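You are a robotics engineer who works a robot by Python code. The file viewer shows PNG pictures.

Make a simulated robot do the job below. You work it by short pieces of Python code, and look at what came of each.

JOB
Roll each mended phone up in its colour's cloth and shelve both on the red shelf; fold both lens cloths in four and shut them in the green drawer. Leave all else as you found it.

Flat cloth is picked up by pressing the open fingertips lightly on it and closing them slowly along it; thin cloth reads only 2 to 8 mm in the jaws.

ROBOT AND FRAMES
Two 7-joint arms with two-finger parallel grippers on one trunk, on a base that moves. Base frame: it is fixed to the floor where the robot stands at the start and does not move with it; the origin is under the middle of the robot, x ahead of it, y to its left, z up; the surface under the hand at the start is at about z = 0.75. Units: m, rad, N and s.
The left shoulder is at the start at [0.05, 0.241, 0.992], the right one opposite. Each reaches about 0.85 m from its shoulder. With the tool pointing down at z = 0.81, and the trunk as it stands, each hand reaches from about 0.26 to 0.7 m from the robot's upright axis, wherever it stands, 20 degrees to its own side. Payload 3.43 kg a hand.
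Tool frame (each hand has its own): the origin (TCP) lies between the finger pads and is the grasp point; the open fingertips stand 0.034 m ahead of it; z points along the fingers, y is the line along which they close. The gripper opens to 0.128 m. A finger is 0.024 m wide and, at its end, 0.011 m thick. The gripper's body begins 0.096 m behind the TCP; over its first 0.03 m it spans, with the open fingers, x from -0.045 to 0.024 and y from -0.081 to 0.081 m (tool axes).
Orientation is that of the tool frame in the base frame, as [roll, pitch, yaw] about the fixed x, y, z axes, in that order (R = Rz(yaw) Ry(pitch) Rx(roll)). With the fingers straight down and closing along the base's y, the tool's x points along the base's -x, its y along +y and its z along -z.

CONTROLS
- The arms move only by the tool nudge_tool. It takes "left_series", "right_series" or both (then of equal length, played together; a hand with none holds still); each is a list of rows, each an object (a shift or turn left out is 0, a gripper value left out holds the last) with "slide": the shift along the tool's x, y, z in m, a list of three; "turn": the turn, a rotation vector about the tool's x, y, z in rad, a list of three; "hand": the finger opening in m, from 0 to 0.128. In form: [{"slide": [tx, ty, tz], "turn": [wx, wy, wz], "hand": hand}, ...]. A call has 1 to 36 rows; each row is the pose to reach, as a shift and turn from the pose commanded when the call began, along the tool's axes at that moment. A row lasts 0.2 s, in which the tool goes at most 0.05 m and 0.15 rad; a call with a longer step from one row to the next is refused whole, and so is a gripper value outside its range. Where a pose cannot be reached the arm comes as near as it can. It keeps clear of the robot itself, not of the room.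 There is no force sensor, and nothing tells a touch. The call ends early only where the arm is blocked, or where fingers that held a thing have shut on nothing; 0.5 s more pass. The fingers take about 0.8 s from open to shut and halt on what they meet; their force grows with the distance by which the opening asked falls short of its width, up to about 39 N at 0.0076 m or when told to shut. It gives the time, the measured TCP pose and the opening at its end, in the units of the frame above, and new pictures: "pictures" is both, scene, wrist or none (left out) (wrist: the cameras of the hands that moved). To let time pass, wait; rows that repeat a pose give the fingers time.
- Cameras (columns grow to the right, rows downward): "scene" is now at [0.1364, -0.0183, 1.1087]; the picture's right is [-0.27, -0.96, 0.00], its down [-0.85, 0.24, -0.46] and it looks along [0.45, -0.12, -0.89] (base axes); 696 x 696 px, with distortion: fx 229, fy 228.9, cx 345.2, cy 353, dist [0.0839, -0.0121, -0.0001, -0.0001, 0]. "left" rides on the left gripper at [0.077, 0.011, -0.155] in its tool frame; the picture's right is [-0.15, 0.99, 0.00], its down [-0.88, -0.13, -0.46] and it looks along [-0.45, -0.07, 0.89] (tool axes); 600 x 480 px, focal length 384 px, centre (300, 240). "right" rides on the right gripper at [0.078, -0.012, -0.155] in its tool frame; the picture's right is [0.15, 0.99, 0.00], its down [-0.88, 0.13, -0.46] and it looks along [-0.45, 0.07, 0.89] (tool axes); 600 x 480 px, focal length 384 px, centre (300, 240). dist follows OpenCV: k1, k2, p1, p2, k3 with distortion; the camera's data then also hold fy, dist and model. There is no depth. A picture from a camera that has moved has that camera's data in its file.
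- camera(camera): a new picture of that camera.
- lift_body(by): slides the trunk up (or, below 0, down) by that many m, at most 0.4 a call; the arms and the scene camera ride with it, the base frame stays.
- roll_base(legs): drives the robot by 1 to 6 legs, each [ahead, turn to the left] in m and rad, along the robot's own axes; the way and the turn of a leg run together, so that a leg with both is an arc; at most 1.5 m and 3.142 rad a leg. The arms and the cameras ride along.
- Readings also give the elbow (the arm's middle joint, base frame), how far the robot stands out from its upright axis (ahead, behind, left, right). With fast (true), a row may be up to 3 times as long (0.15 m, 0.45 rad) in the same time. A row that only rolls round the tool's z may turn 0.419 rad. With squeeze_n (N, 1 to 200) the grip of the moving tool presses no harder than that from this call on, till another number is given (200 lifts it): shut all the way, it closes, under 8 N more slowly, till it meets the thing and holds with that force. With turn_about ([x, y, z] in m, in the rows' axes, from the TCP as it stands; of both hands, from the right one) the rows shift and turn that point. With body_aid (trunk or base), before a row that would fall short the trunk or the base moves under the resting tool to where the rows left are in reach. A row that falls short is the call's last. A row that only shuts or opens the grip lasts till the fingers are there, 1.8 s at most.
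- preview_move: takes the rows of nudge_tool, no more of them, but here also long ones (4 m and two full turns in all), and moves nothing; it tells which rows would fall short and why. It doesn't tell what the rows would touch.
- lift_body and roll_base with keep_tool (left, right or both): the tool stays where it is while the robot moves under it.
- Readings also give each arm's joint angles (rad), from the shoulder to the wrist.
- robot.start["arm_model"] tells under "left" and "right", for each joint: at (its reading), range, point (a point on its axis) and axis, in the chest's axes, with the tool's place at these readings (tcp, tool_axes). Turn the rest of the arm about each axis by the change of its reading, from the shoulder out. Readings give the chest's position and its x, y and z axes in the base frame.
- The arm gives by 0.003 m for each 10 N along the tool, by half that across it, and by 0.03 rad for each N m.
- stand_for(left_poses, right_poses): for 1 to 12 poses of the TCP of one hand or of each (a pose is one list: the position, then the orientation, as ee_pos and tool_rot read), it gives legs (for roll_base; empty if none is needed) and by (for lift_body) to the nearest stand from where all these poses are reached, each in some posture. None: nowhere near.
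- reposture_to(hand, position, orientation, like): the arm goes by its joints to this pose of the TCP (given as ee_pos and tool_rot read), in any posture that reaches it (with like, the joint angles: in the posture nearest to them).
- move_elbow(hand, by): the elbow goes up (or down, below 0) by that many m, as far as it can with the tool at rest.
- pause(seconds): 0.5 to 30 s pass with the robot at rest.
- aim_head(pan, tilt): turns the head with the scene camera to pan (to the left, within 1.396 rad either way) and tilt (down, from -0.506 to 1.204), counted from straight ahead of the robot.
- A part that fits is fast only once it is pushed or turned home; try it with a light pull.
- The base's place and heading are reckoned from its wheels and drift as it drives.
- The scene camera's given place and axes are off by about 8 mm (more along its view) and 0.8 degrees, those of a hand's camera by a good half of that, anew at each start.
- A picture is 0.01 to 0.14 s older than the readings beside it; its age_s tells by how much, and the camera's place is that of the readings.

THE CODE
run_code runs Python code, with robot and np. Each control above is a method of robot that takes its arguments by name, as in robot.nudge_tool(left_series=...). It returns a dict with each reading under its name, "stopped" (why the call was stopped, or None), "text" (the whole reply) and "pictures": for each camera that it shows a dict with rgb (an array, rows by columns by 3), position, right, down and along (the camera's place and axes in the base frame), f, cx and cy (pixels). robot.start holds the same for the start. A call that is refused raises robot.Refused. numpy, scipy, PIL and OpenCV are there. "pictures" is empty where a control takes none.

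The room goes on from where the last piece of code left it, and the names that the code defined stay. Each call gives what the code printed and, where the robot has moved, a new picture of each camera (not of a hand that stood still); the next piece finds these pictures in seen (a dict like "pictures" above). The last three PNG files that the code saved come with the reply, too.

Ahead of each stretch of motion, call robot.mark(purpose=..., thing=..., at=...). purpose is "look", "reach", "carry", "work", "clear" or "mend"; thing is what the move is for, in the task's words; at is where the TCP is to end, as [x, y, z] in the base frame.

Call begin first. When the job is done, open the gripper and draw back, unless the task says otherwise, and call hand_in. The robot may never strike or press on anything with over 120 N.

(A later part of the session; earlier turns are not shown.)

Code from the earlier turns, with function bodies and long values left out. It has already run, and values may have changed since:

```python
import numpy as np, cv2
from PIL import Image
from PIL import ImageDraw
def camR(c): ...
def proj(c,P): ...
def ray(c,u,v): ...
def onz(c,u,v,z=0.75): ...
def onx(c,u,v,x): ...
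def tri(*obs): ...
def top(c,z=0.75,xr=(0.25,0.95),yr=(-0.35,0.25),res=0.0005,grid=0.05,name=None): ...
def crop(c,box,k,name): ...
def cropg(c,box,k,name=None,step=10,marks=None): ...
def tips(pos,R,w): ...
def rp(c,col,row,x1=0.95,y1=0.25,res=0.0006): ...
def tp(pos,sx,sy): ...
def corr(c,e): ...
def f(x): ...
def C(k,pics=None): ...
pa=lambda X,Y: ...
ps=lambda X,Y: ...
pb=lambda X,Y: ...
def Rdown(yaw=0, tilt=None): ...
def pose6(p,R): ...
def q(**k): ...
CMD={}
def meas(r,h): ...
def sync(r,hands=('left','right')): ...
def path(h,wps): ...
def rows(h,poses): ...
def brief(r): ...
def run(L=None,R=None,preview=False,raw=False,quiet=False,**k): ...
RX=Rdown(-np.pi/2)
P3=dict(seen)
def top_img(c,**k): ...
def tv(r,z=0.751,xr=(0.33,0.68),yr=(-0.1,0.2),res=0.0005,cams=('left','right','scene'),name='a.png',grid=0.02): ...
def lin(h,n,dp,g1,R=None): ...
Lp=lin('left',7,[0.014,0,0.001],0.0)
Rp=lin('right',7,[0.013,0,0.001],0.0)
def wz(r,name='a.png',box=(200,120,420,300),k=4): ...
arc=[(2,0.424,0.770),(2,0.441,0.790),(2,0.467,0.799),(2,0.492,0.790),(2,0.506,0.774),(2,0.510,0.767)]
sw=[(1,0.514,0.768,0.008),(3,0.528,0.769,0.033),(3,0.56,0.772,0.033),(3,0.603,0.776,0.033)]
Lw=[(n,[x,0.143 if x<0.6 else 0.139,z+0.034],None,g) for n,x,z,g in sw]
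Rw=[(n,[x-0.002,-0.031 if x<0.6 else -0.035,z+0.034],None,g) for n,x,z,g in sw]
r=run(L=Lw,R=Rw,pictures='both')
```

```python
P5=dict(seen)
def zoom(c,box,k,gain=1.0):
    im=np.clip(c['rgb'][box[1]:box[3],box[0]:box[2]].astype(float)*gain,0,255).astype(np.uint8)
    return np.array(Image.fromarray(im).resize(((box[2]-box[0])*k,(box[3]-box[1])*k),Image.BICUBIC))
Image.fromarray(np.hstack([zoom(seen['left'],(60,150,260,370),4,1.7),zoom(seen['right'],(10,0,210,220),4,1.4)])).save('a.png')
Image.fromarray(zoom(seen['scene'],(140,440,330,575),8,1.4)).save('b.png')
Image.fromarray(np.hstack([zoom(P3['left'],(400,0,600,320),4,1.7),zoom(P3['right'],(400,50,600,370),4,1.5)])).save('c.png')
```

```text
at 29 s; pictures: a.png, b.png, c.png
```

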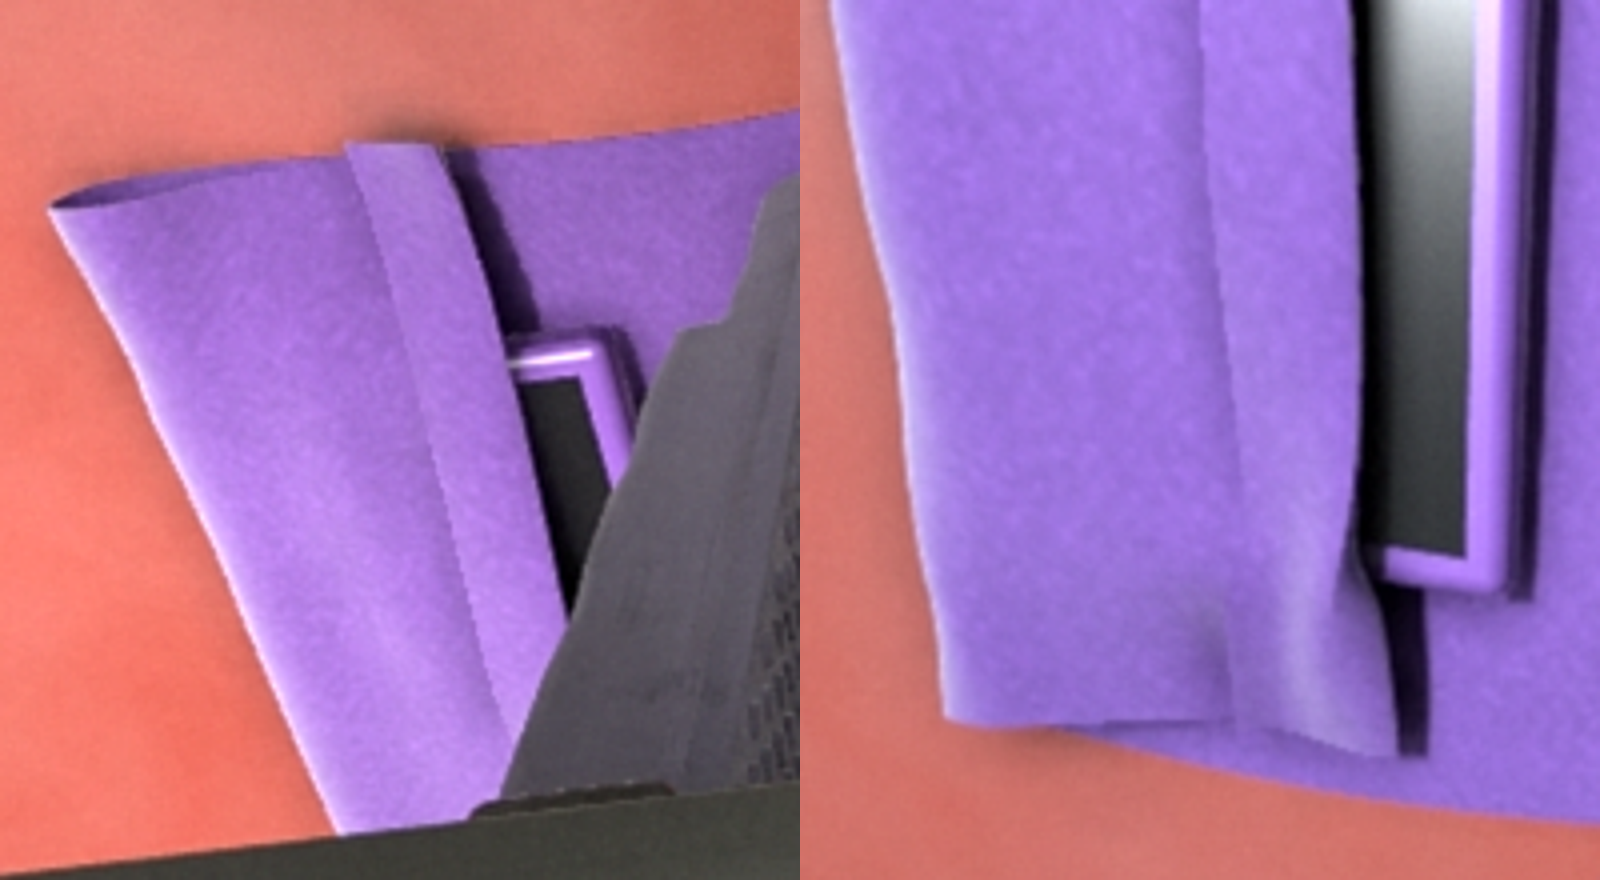

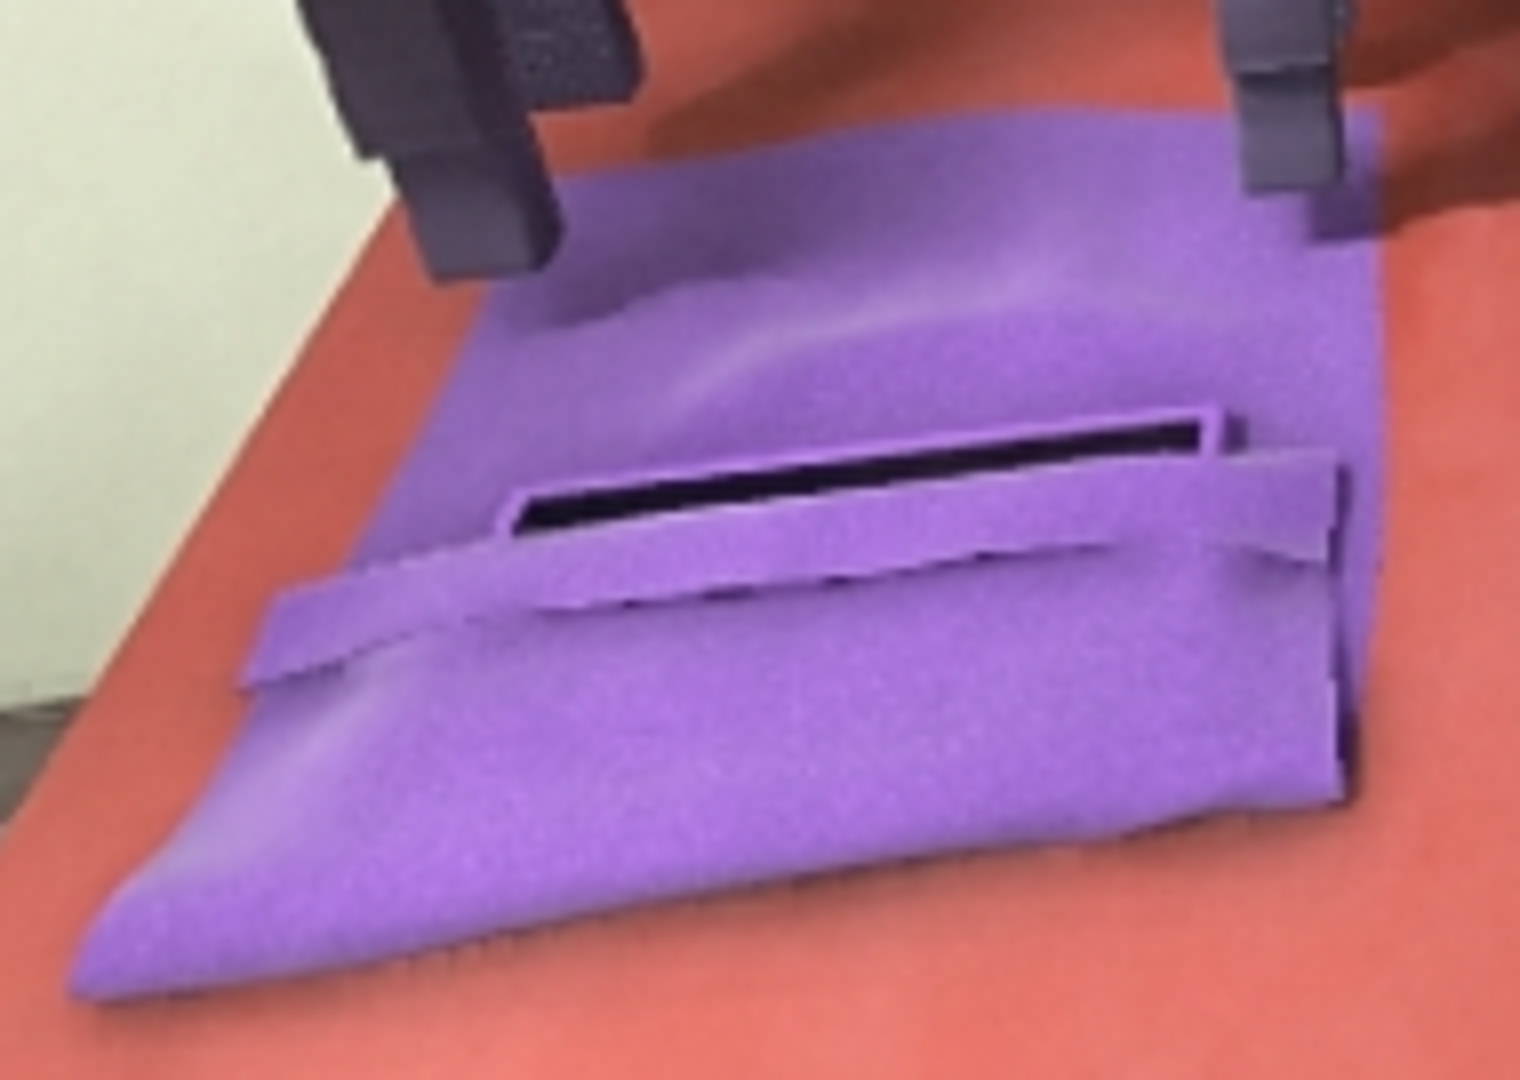

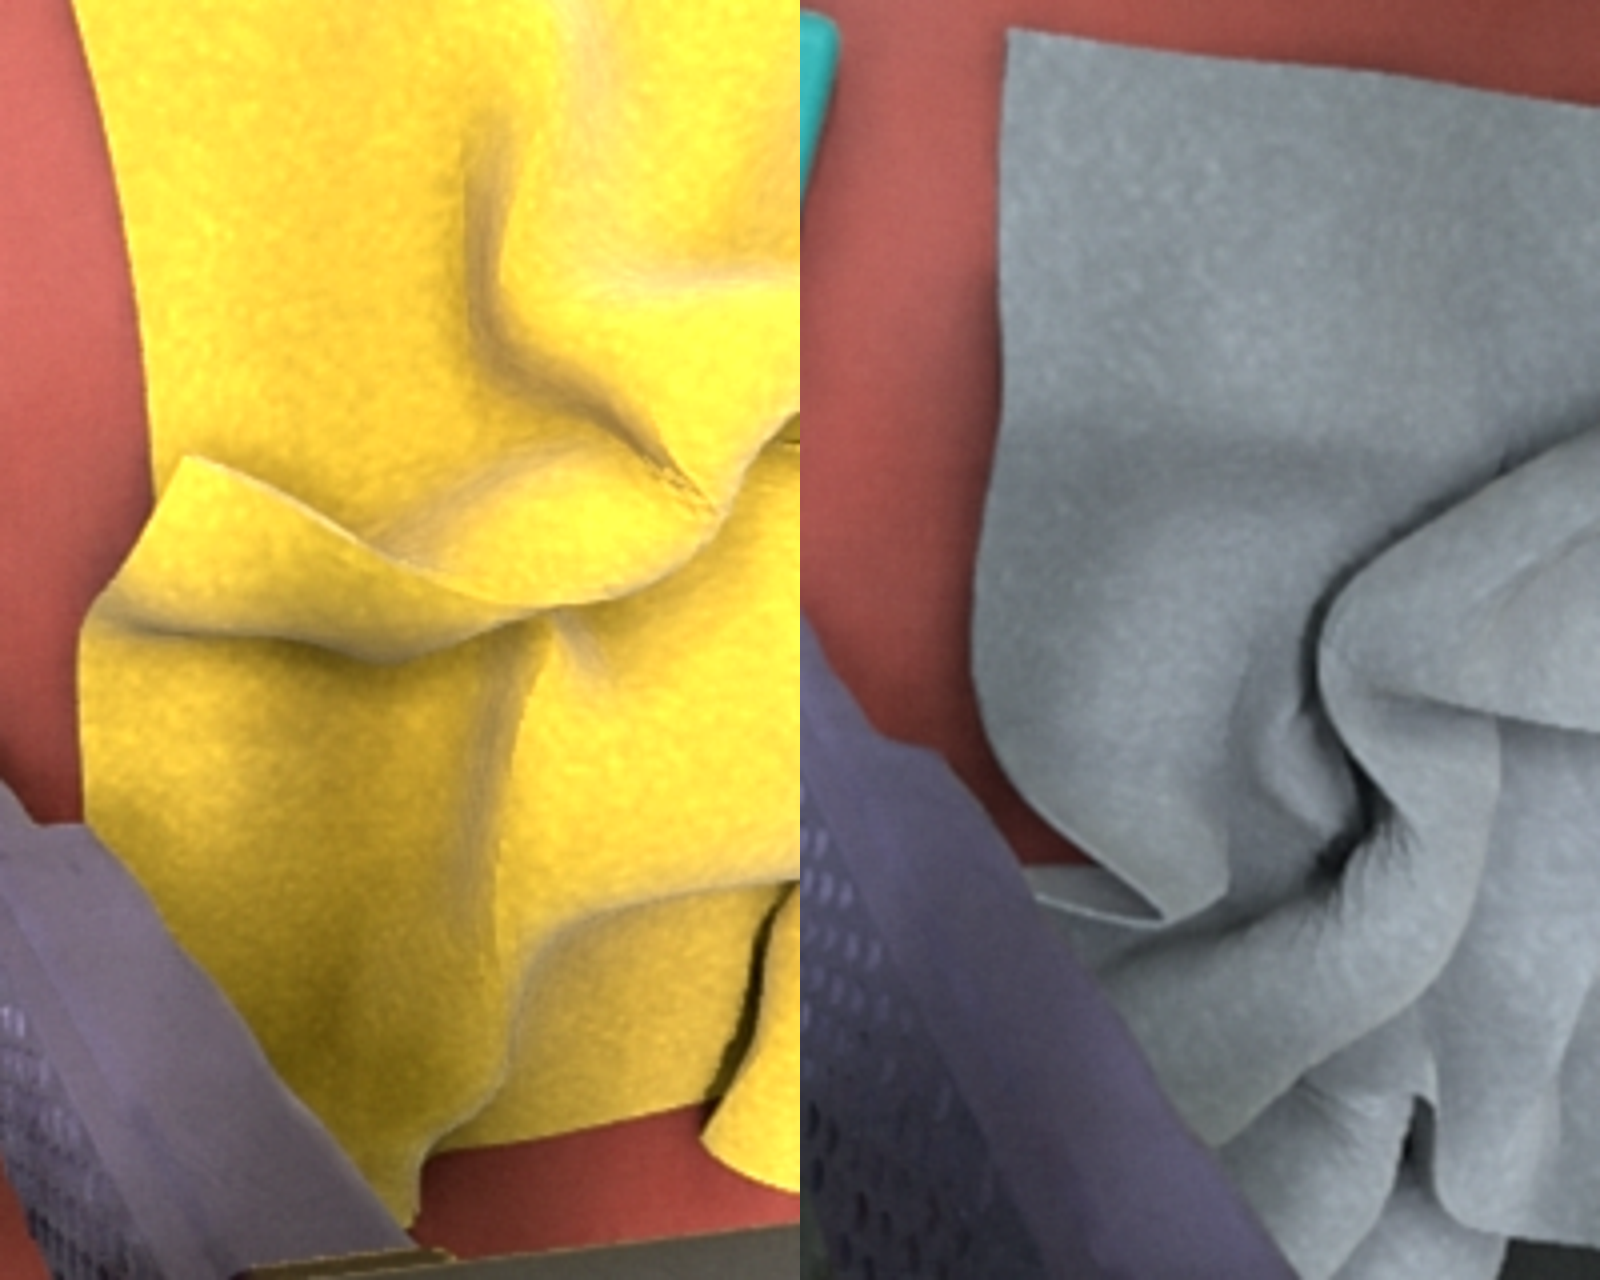

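```python
robot.mark(purpose="mend",thing="turned-back hem of the purple cloth",at=[0.60,0.139,0.81])
def plough(xe,y,s=1,g=0.033):
    # xe: free edge of the hem; s: direction of the stroke
    pts=[(4,-0.011,0.772),(3,-0.011,0.7530),(2,0.001,0.7535),(2,0.006,0.7625),(1,0.011,0.7665),(3,0.04,0.768)]
    return [(n,[xe+s*(d+g/2),y,z+0.034],None,g) for n,d,z in pts]
Lw=plough(0.511,0.141)+[(3,[0.601,0.139,0.808],None,None)]
Rw=plough(0.504,-0.037)+[(3,[0.596,-0.036,0.808],None,None)]
r=run(L=Lw,R=Rw,pictures='both')
Image.fromarray(np.hstack([zoom(r['pictures']['left'],(40,130,260,370),4,1.7),zoom(r['pictures']['right'],(10,0,230,240),4,1.4)])).save('a.png')
Image.fromarray(zoom(r['pictures']['scene'],(140,440,330,575),8,1.4)).save('b.png')
```

```text
left [0.6009 0.139  0.8085] w 0.0333 err mm [-0.1  0.   0.5] rot [-0.002  0.002 -0.002] q [1.724, 0.663, -1.632, 1.48, 1.689, -1.616, -0.757] elb [0.382, 0.344, 1.029]
right [ 0.5957 -0.0363  0.8077] w 0.033 err mm [-0.3 -0.3 -0.3] rot [0.002 0.002 0.001] q [1.824, -0.03, -1.815, 1.058, -1.223, 1.482, -0.534] elb [0.428, -0.285, 1.063]
t 32.6 stopped None base [0.0783, -0.0735, -0.003] chest [0.0775, -0.0721, 0.9906]
at 33 s; pictures: scene, right, a.png, b.png
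```

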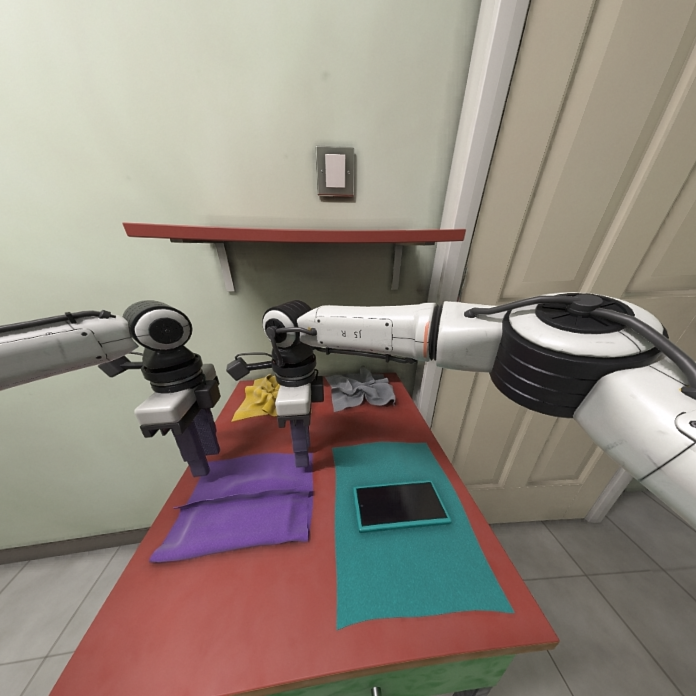

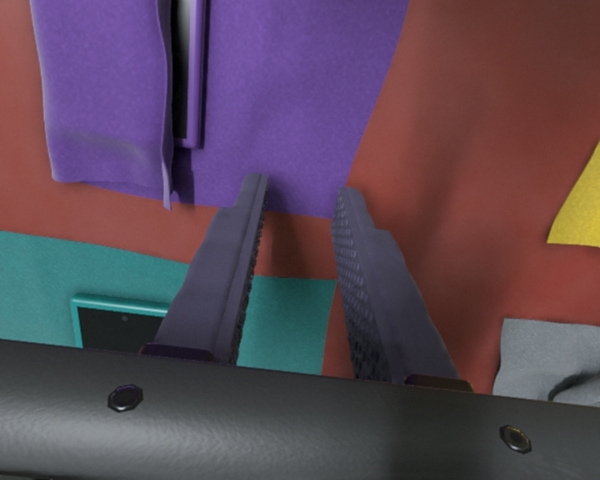

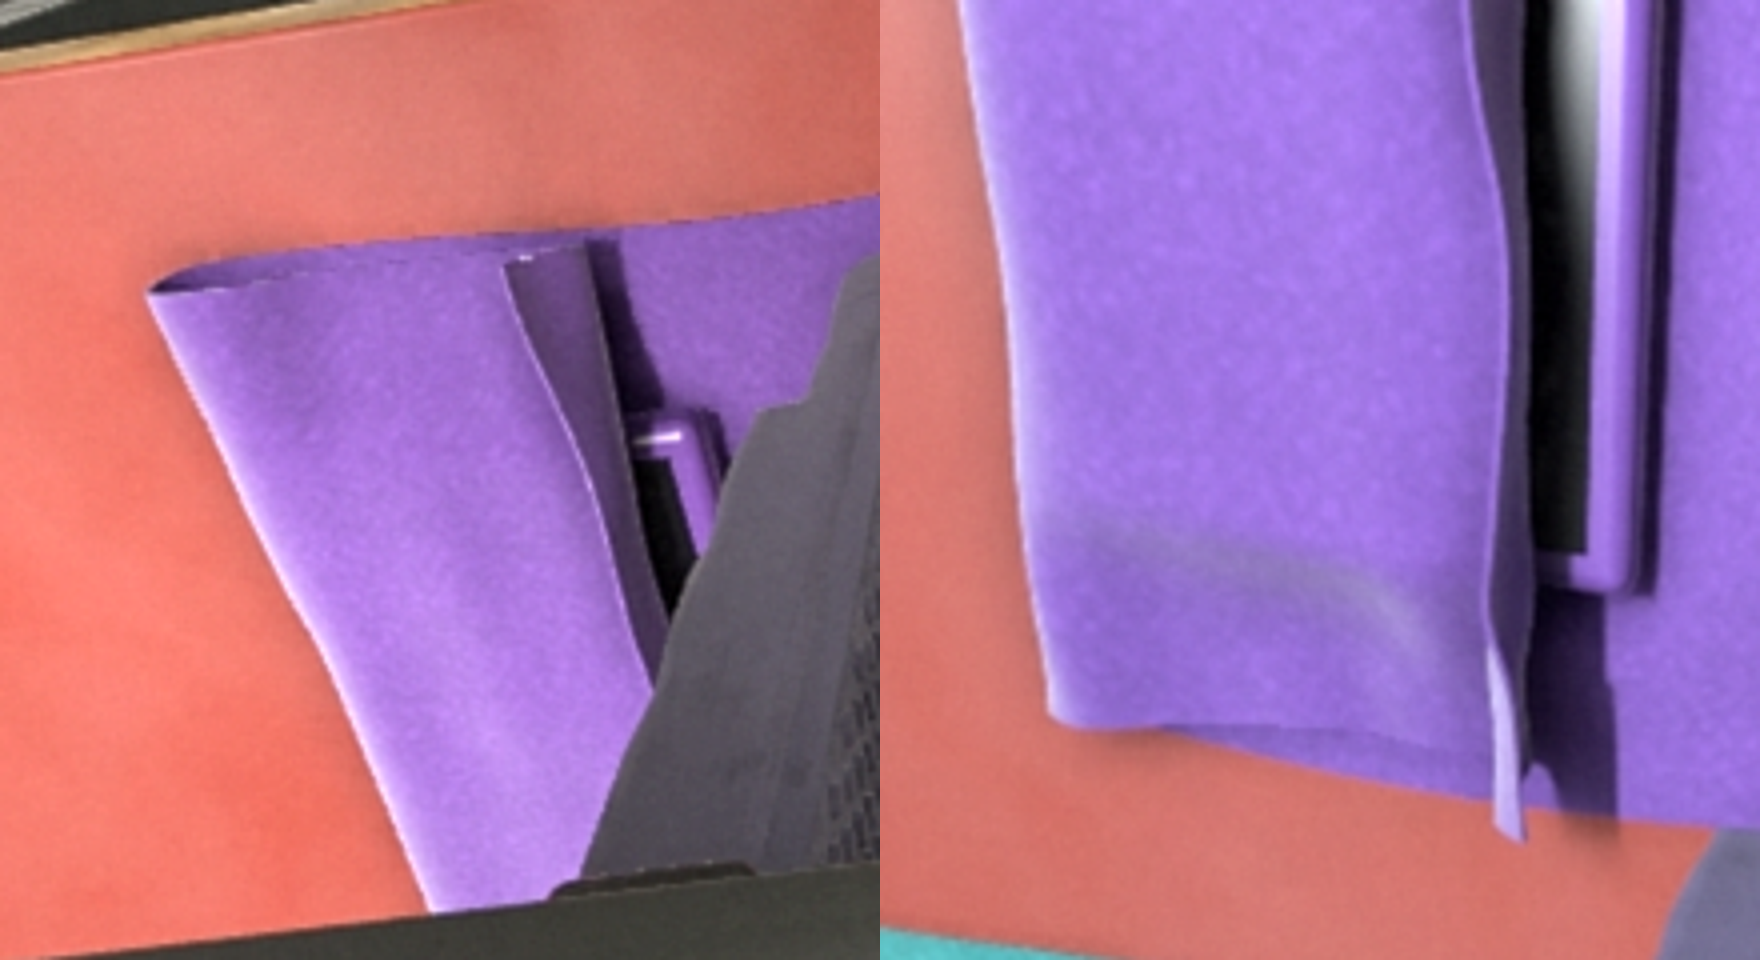

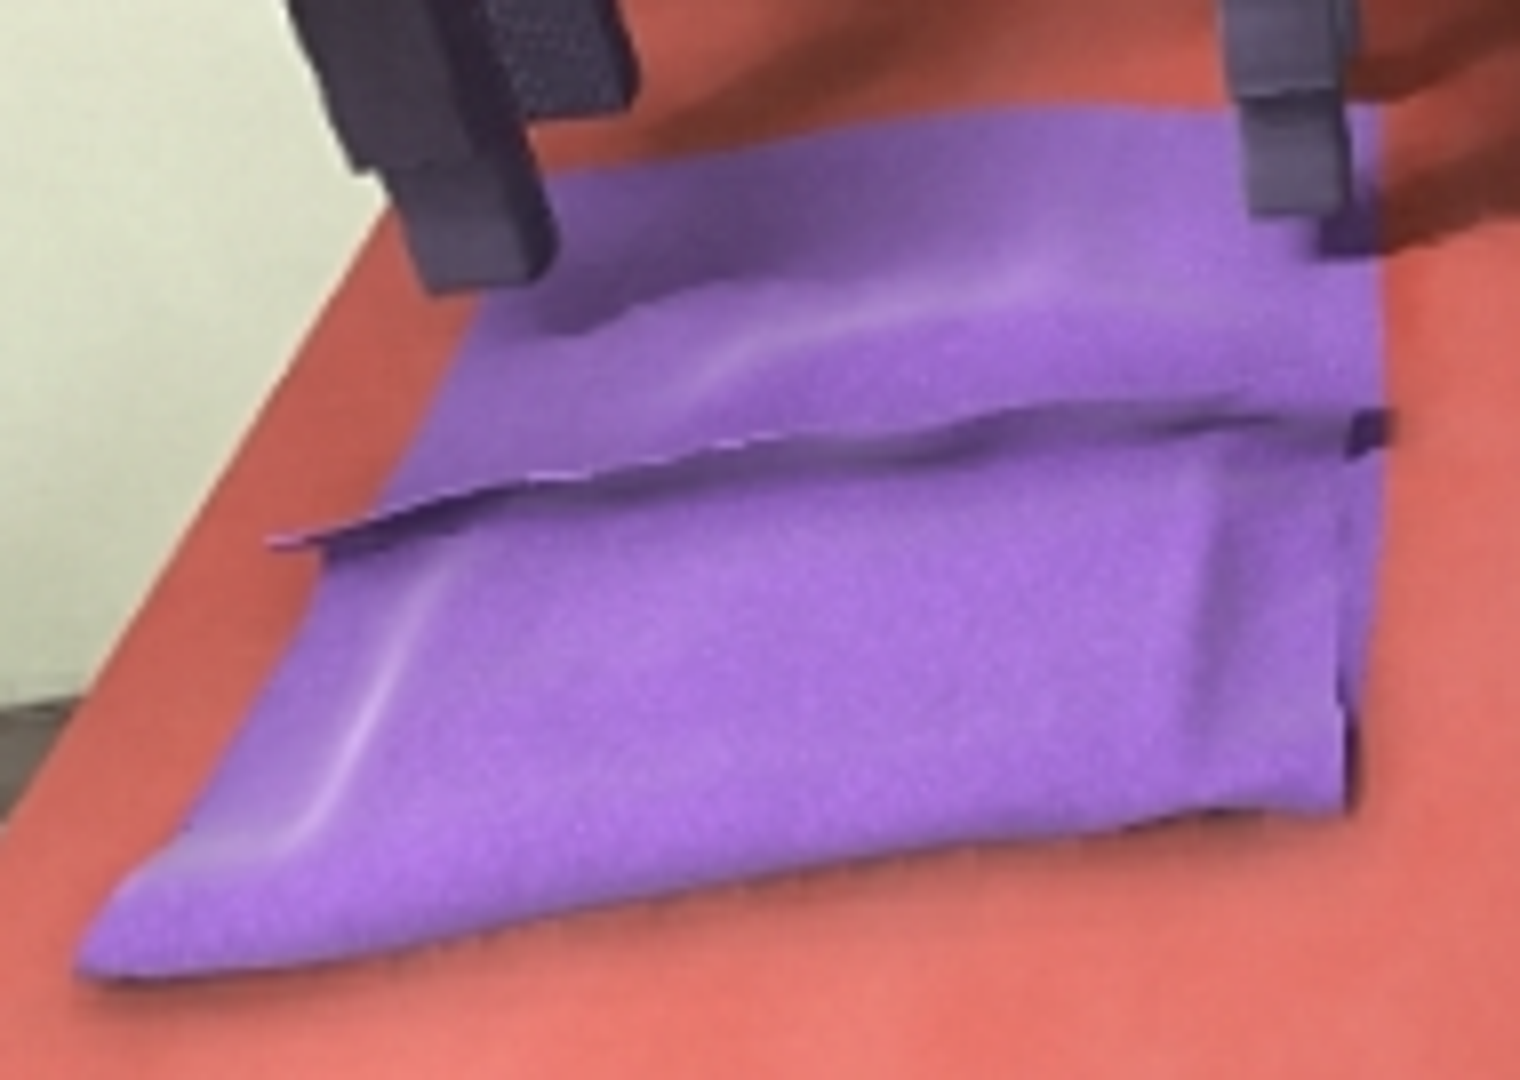

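```python
def snap():
    d={}
    for k in('scene','left','right'):
        rr=robot.camera(camera=k); d[k]=rr['pictures'][k]
    rr['pictures']=d; return rr
r=snap(); print(r['time'])
Image.fromarray(np.hstack([zoom(r['pictures']['left'],(40,130,260,370),4,1.7),zoom(r['pictures']['right'],(10,0,230,240),4,1.4)])).save('a.png')
tv(r,z=0.763,xr=(0.44,0.66),yr=(-0.08,0.18),res=0.0004,name='b.png',grid=0.01)
```

```text
Traceback (most recent call last):
  File "code22", line 7, in <module>
    r=snap(); print(r['time'])
                    ~^^^^^^^^
KeyError: 'time'
at 33 s; pictures: none, as the robot has not moved
```

```python
Image.fromarray(np.hstack([zoom(r['pictures']['left'],(40,130,260,370),4,1.7),zoom(r['pictures']['right'],(10,0,230,240),4,1.4)])).save('a.png')
tv(r,z=0.763,xr=(0.44,0.66),yr=(-0.08,0.18),res=0.0004,name='b.png',grid=0.01)
```

```text
at 33 s; pictures: a.png, b.png
```

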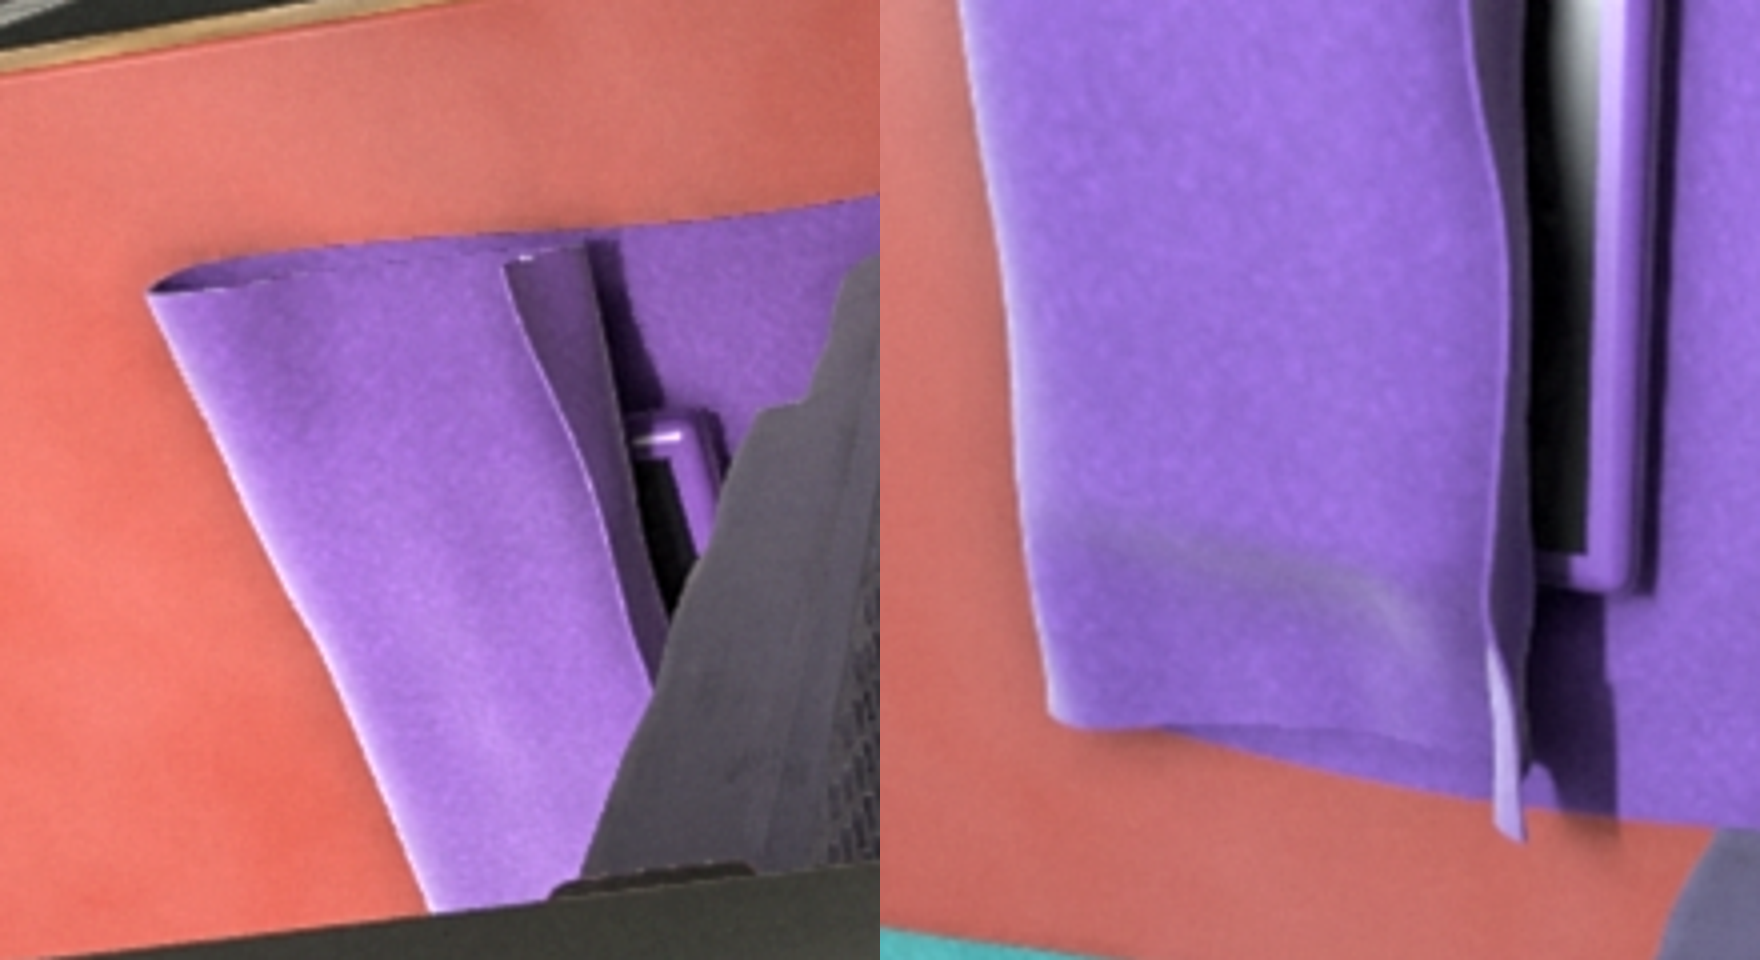

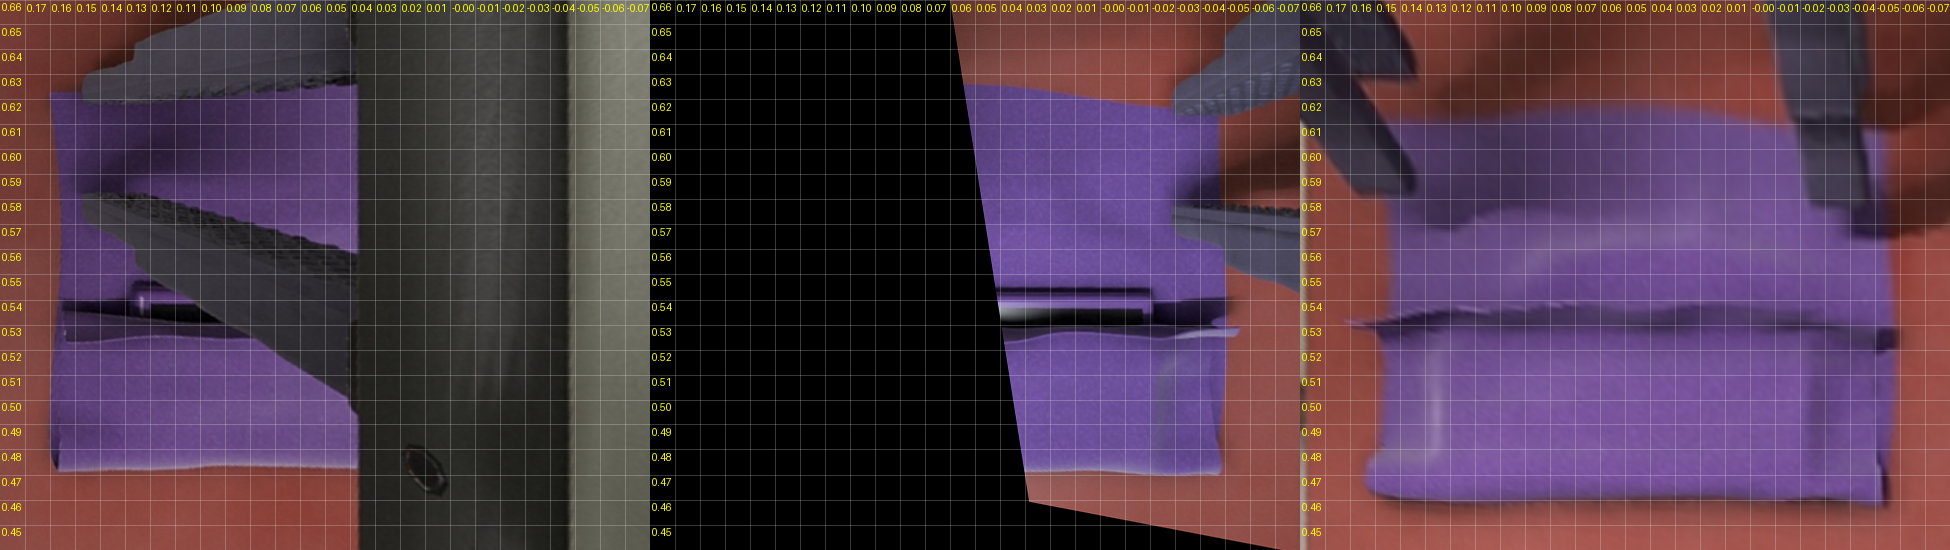

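```python
def tip2tcp(p,R): return np.array(p,float)-R@np.array([0,0,0.034])
def RXt(t): return Rdown(-np.pi/2,[t,0,0])   # t<0: wrist to +y
def W(n,p,R,g): return (n,tip2tcp(p,R),R,g)
t=np.radians(15); print(RXt(-t)[:,2])
robot.mark(purpose="mend",thing="turned-back hem of the purple cloth",at=[0.6035,0.139,0.783])
def stroke(y,sg,xe,ye):
    R=RXt(sg*t); h=0.0031
    return [W(2,[0.585,(y+ye)/2,0.797],RXt(sg*t*0.5),0.033),W(3,[0.538,y,0.795],R,0.033),W(2,[0.536,y,0.772+h],R,0.033),W(2,[0.551,y,0.768+h],R,0.033),W(2,[0.561,y,0.763+h],R,0.033),W(2,[0.578,y,0.759+h],R,0.033),
            W(4,[xe,ye,0.768],RX,0.033)]
Lw=stroke(0.085,-1,0.6035,0.139);Rw=stroke(0.013,1,0.5975,-0.036)
run(L=Lw,R=Rw,preview=True)
```

```text
[ 0.     -0.2588 -0.9659]
left 17 max step 0.0218 0.065
right 17 max step 0.022 0.065
every row is in reach
at 33 s; pictures: scene
```

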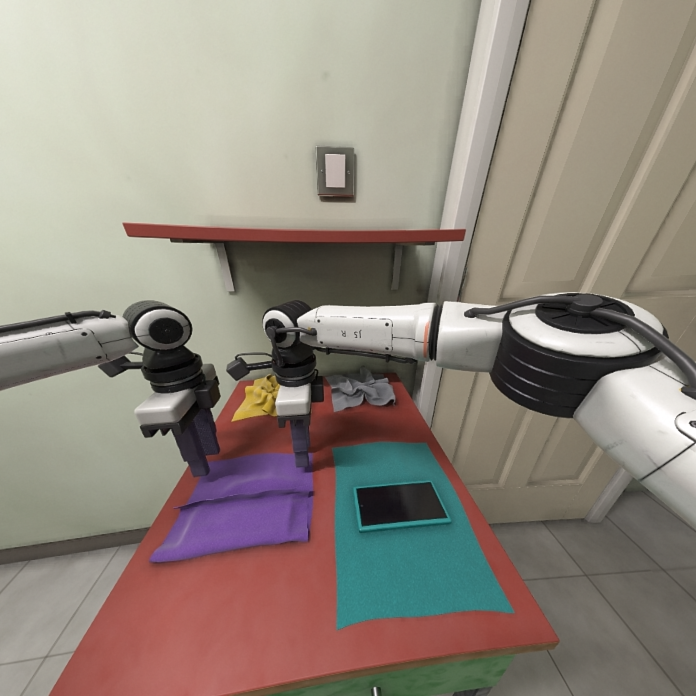

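```python
r=run(L=Lw,R=Rw,pictures='both')
Image.fromarray(np.hstack([zoom(r['pictures']['left'],(40,130,380,370),3,1.7),zoom(r['pictures']['right'],(10,0,350,240),3,1.4)])).save('a.png')
tv(r,z=0.751,xr=(0.44,0.66),yr=(-0.08,0.18),res=0.0004,name='b.png',grid=0.01)
```

```text
left [0.603  0.1398 0.8023] w 0.0333 err mm [-0.5  0.8  0.3] rot [-0.005  0.002 -0.004] q [1.721, 0.663, -1.649, 1.473, 1.691, -1.593, -0.766] elb [0.382, 0.344, 1.028]
right [ 0.5973 -0.036   0.8021] w 0.033 err mm [-0.2  0.   0.1] rot [0.004 0.002 0.005] q [1.812, -0.031, -1.822, 1.052, -1.229, 1.471, -0.541] elb [0.429, -0.285, 1.061]
t 36.5 stopped None base [0.0783, -0.0735, -0.003] chest [0.0775, -0.0721, 0.9917]
at 36 s; pictures: scene, right, left, b.png
```

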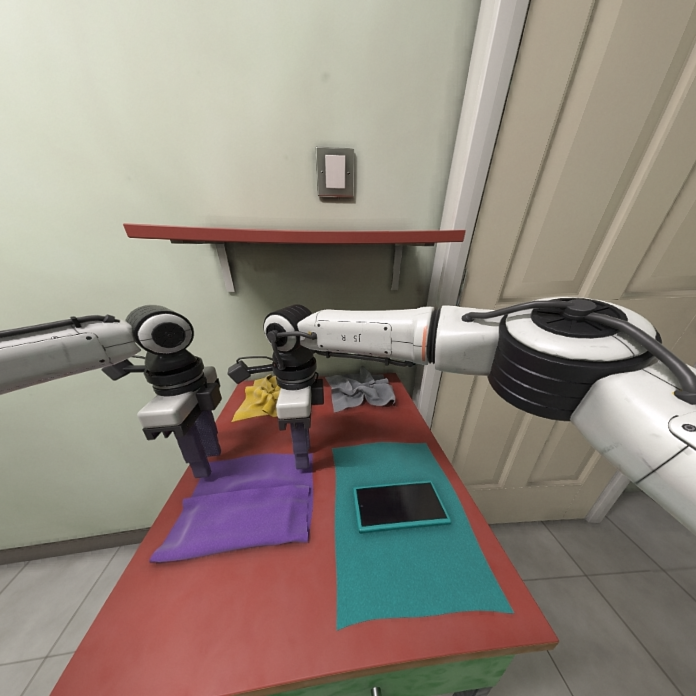

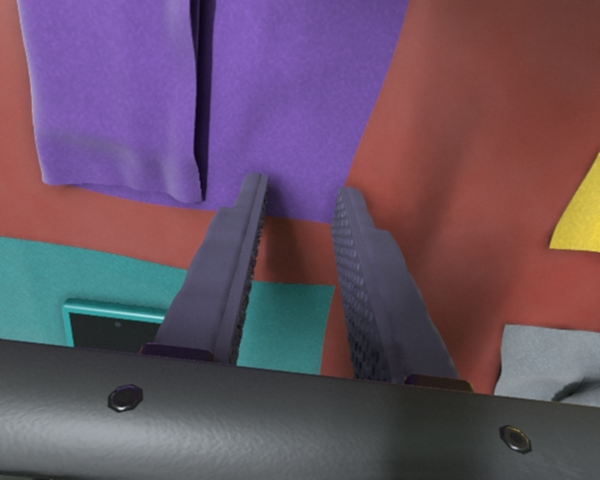

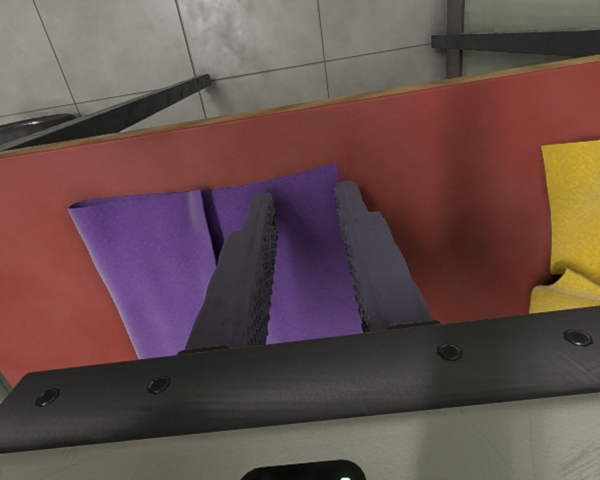

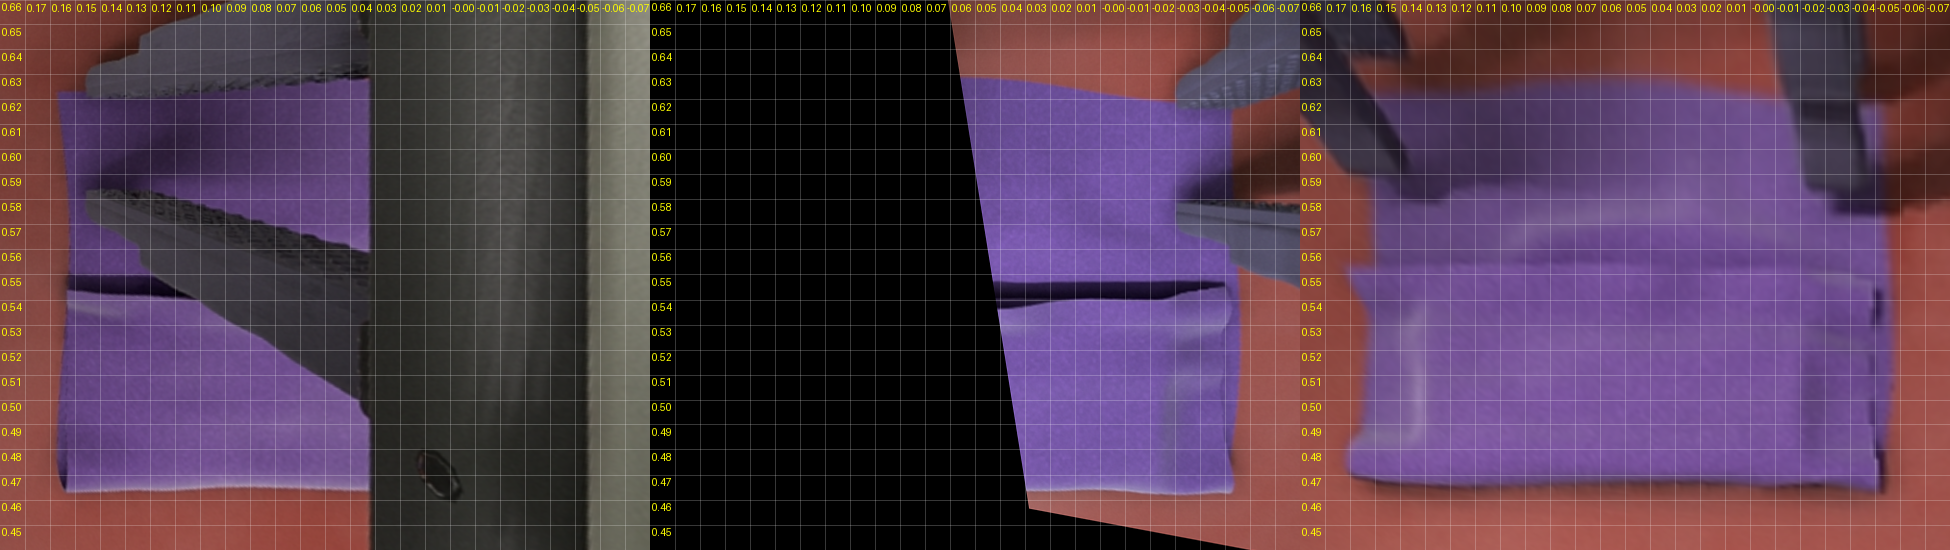

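```python
robot.mark(purpose="work",thing="roll the purple cloth round its phone",at=[0.522,0.139,0.803])
def pinch(h,c,y,s,n=7,g=0.033,z=0.7828,R=None):
    # down, then close with the inner finger at rest; s: direction in which the hand shifts
    R=RX if R is None else R
    a=path(h,[(3,[c,y,z],R,g)])
    p=a[-1][0]
    b=[(p+np.array([s*(g-0.004)/2,0,0.0005])*i/n,R,g*(1-i/n)) for i in range(1,n+1)]
    return a+b+[b[-1]]
r=run(L=pinch('left',0.6035,0.140,-1),R=pinch('right',0.599,-0.036,-1),raw=True,pictures='both')
wz(r)
print(CMD['left'][0],CMD['right'][0])
```

```text
left [0.5893 0.1399 0.7854] w 0.0018 err mm [ 0.3 -0.1  2.1] rot [ 0.002  0.004 -0.004] q [1.691, 0.693, -1.653, 1.546, 1.663, -1.571, -0.724] elb [0.377, 0.352, 1.02]
right [ 0.5852 -0.0358  0.7848] w 0.0057 err mm [0.7 0.2 1.5] rot [ 0.005 -0.002  0.002] q [1.796, -0.005, -1.834, 1.138, -1.251, 1.428, -0.482] elb [0.431, -0.292, 1.056]
t 39.5 stopped None base [0.0783, -0.0735, -0.003] chest [0.0771, -0.0722, 0.9917]
[0.589  0.14   0.7833] [ 0.5845 -0.036   0.7833]
at 40 s; pictures: scene, right, left, a.png
```

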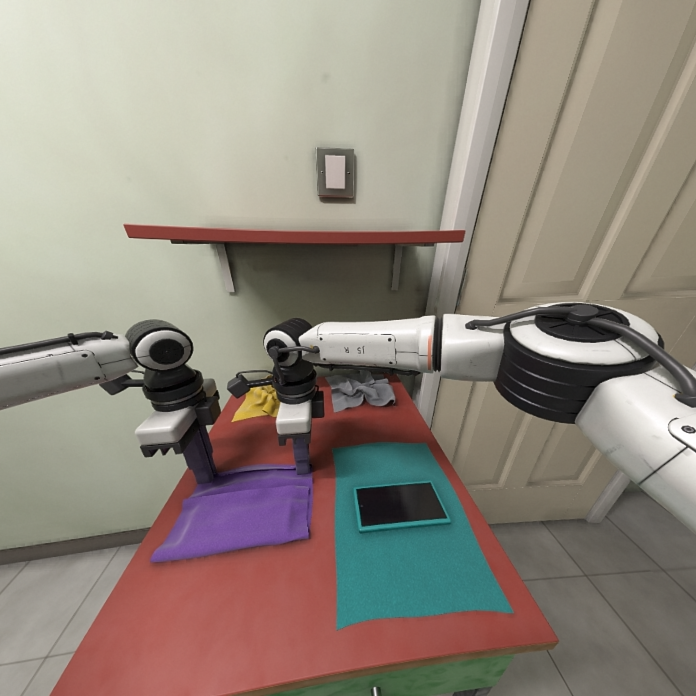

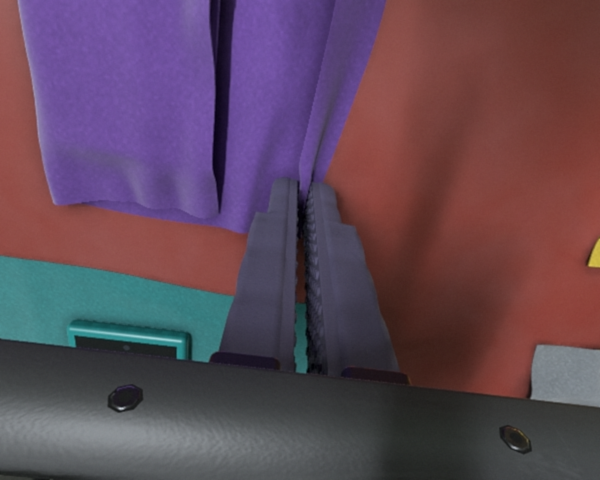

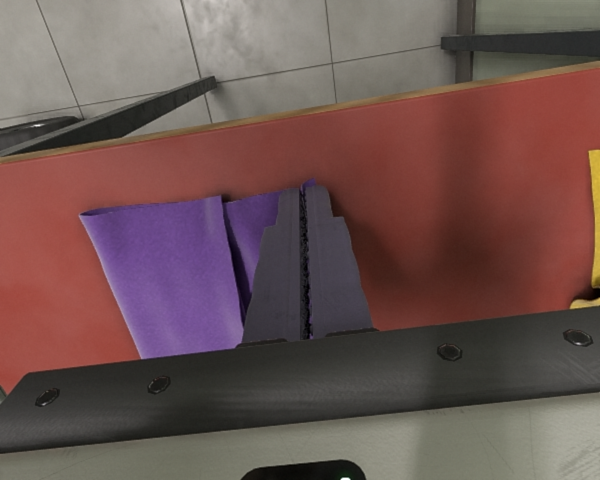

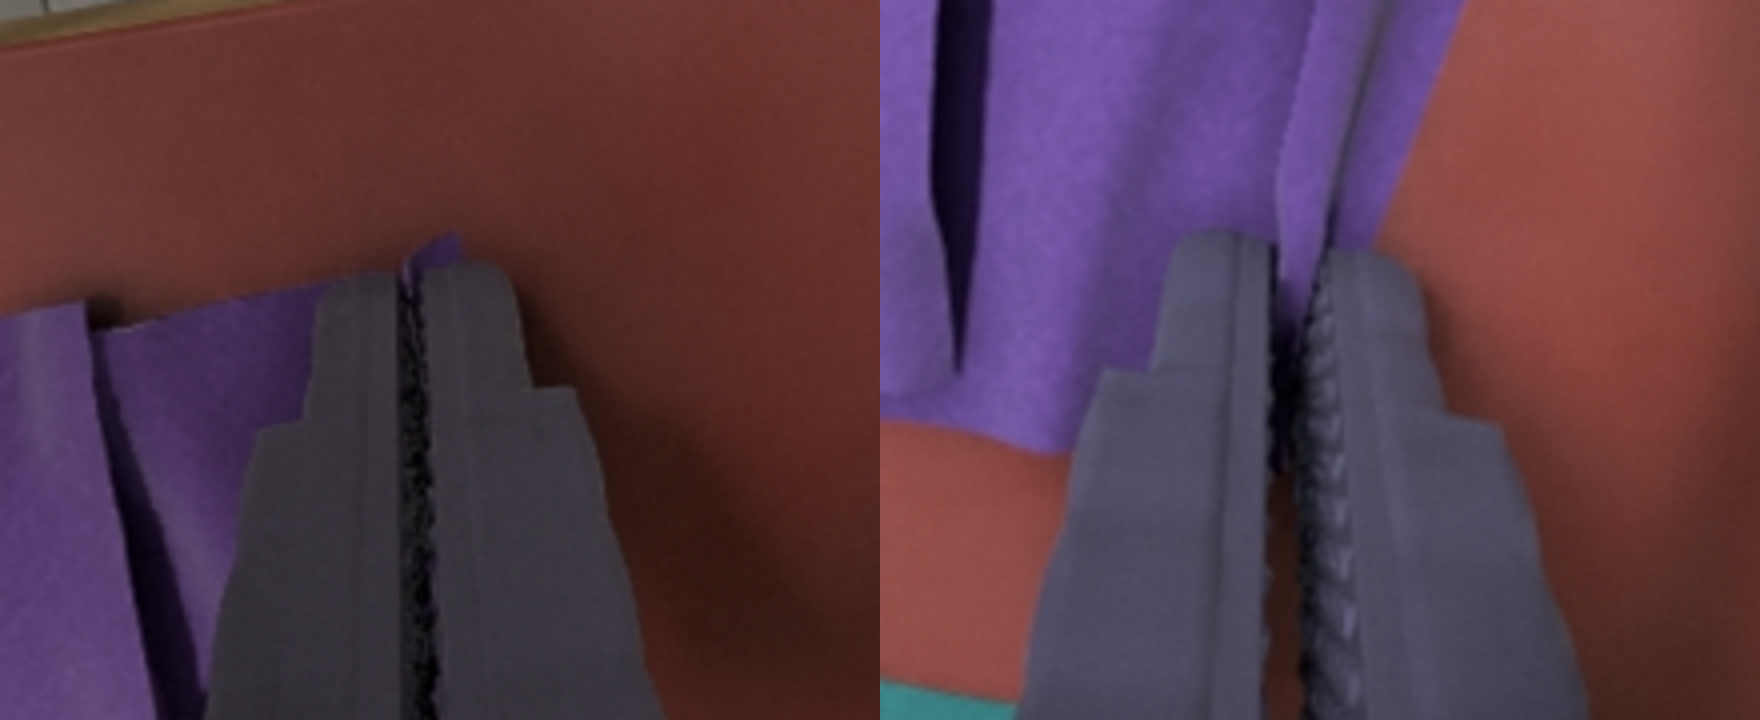

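```python
def RXy(t): return Rdown(-np.pi/2,[0,t,0])  # t>0: fingers point back (to -x), wrist to +x
print(RXy(0.17)[:,2])
arc=[(2,0.585,0.769,0.0),(2,0.570,0.787,0.03),(2,0.548,0.795,0.07),(2,0.530,0.786,0.12),(2,0.520,0.773,0.16),(2,0.517,0.768,0.17)]
Lw=[W(n,[x,0.140,z],RXy(t),0.0) for n,x,z,t in arc]
Rw=[W(n,[x-0.003*(x>0.56)+0.001,-0.036,z],RXy(t),0.0) for n,x,z,t in arc]
r=run(L=Lw,R=Rw,pictures='both')
wz(r,box=(140,100,420,300),k=3)
tv(r,z=0.765,xr=(0.44,0.60),yr=(-0.08,0.18),res=0.0004,name='b.png',grid=0.01)
```

```text
[-0.1692  0.     -0.9856]
left [0.5231 0.1405 0.8019] w 0.0018 err mm [0.3 0.5 0.4] rot [0.004 0.003 0.003] q [1.714, 0.752, -1.634, 1.672, 1.815, -1.702, -0.639] elb [0.366, 0.366, 1.025]
right [ 0.5237 -0.0356  0.802 ] w 0.0057 err mm [-0.1  0.4  0.5] rot [ 0.004 -0.004  0.002] q [1.822, 0.033, -1.796, 1.253, -1.108, 1.513, -0.415] elb [0.429, -0.304, 1.065]
t 42.2 stopped None base [0.0783, -0.0735, -0.003] chest [0.0776, -0.0721, 0.992]
at 42 s; pictures: scene, right, left, a.png, b.png
```

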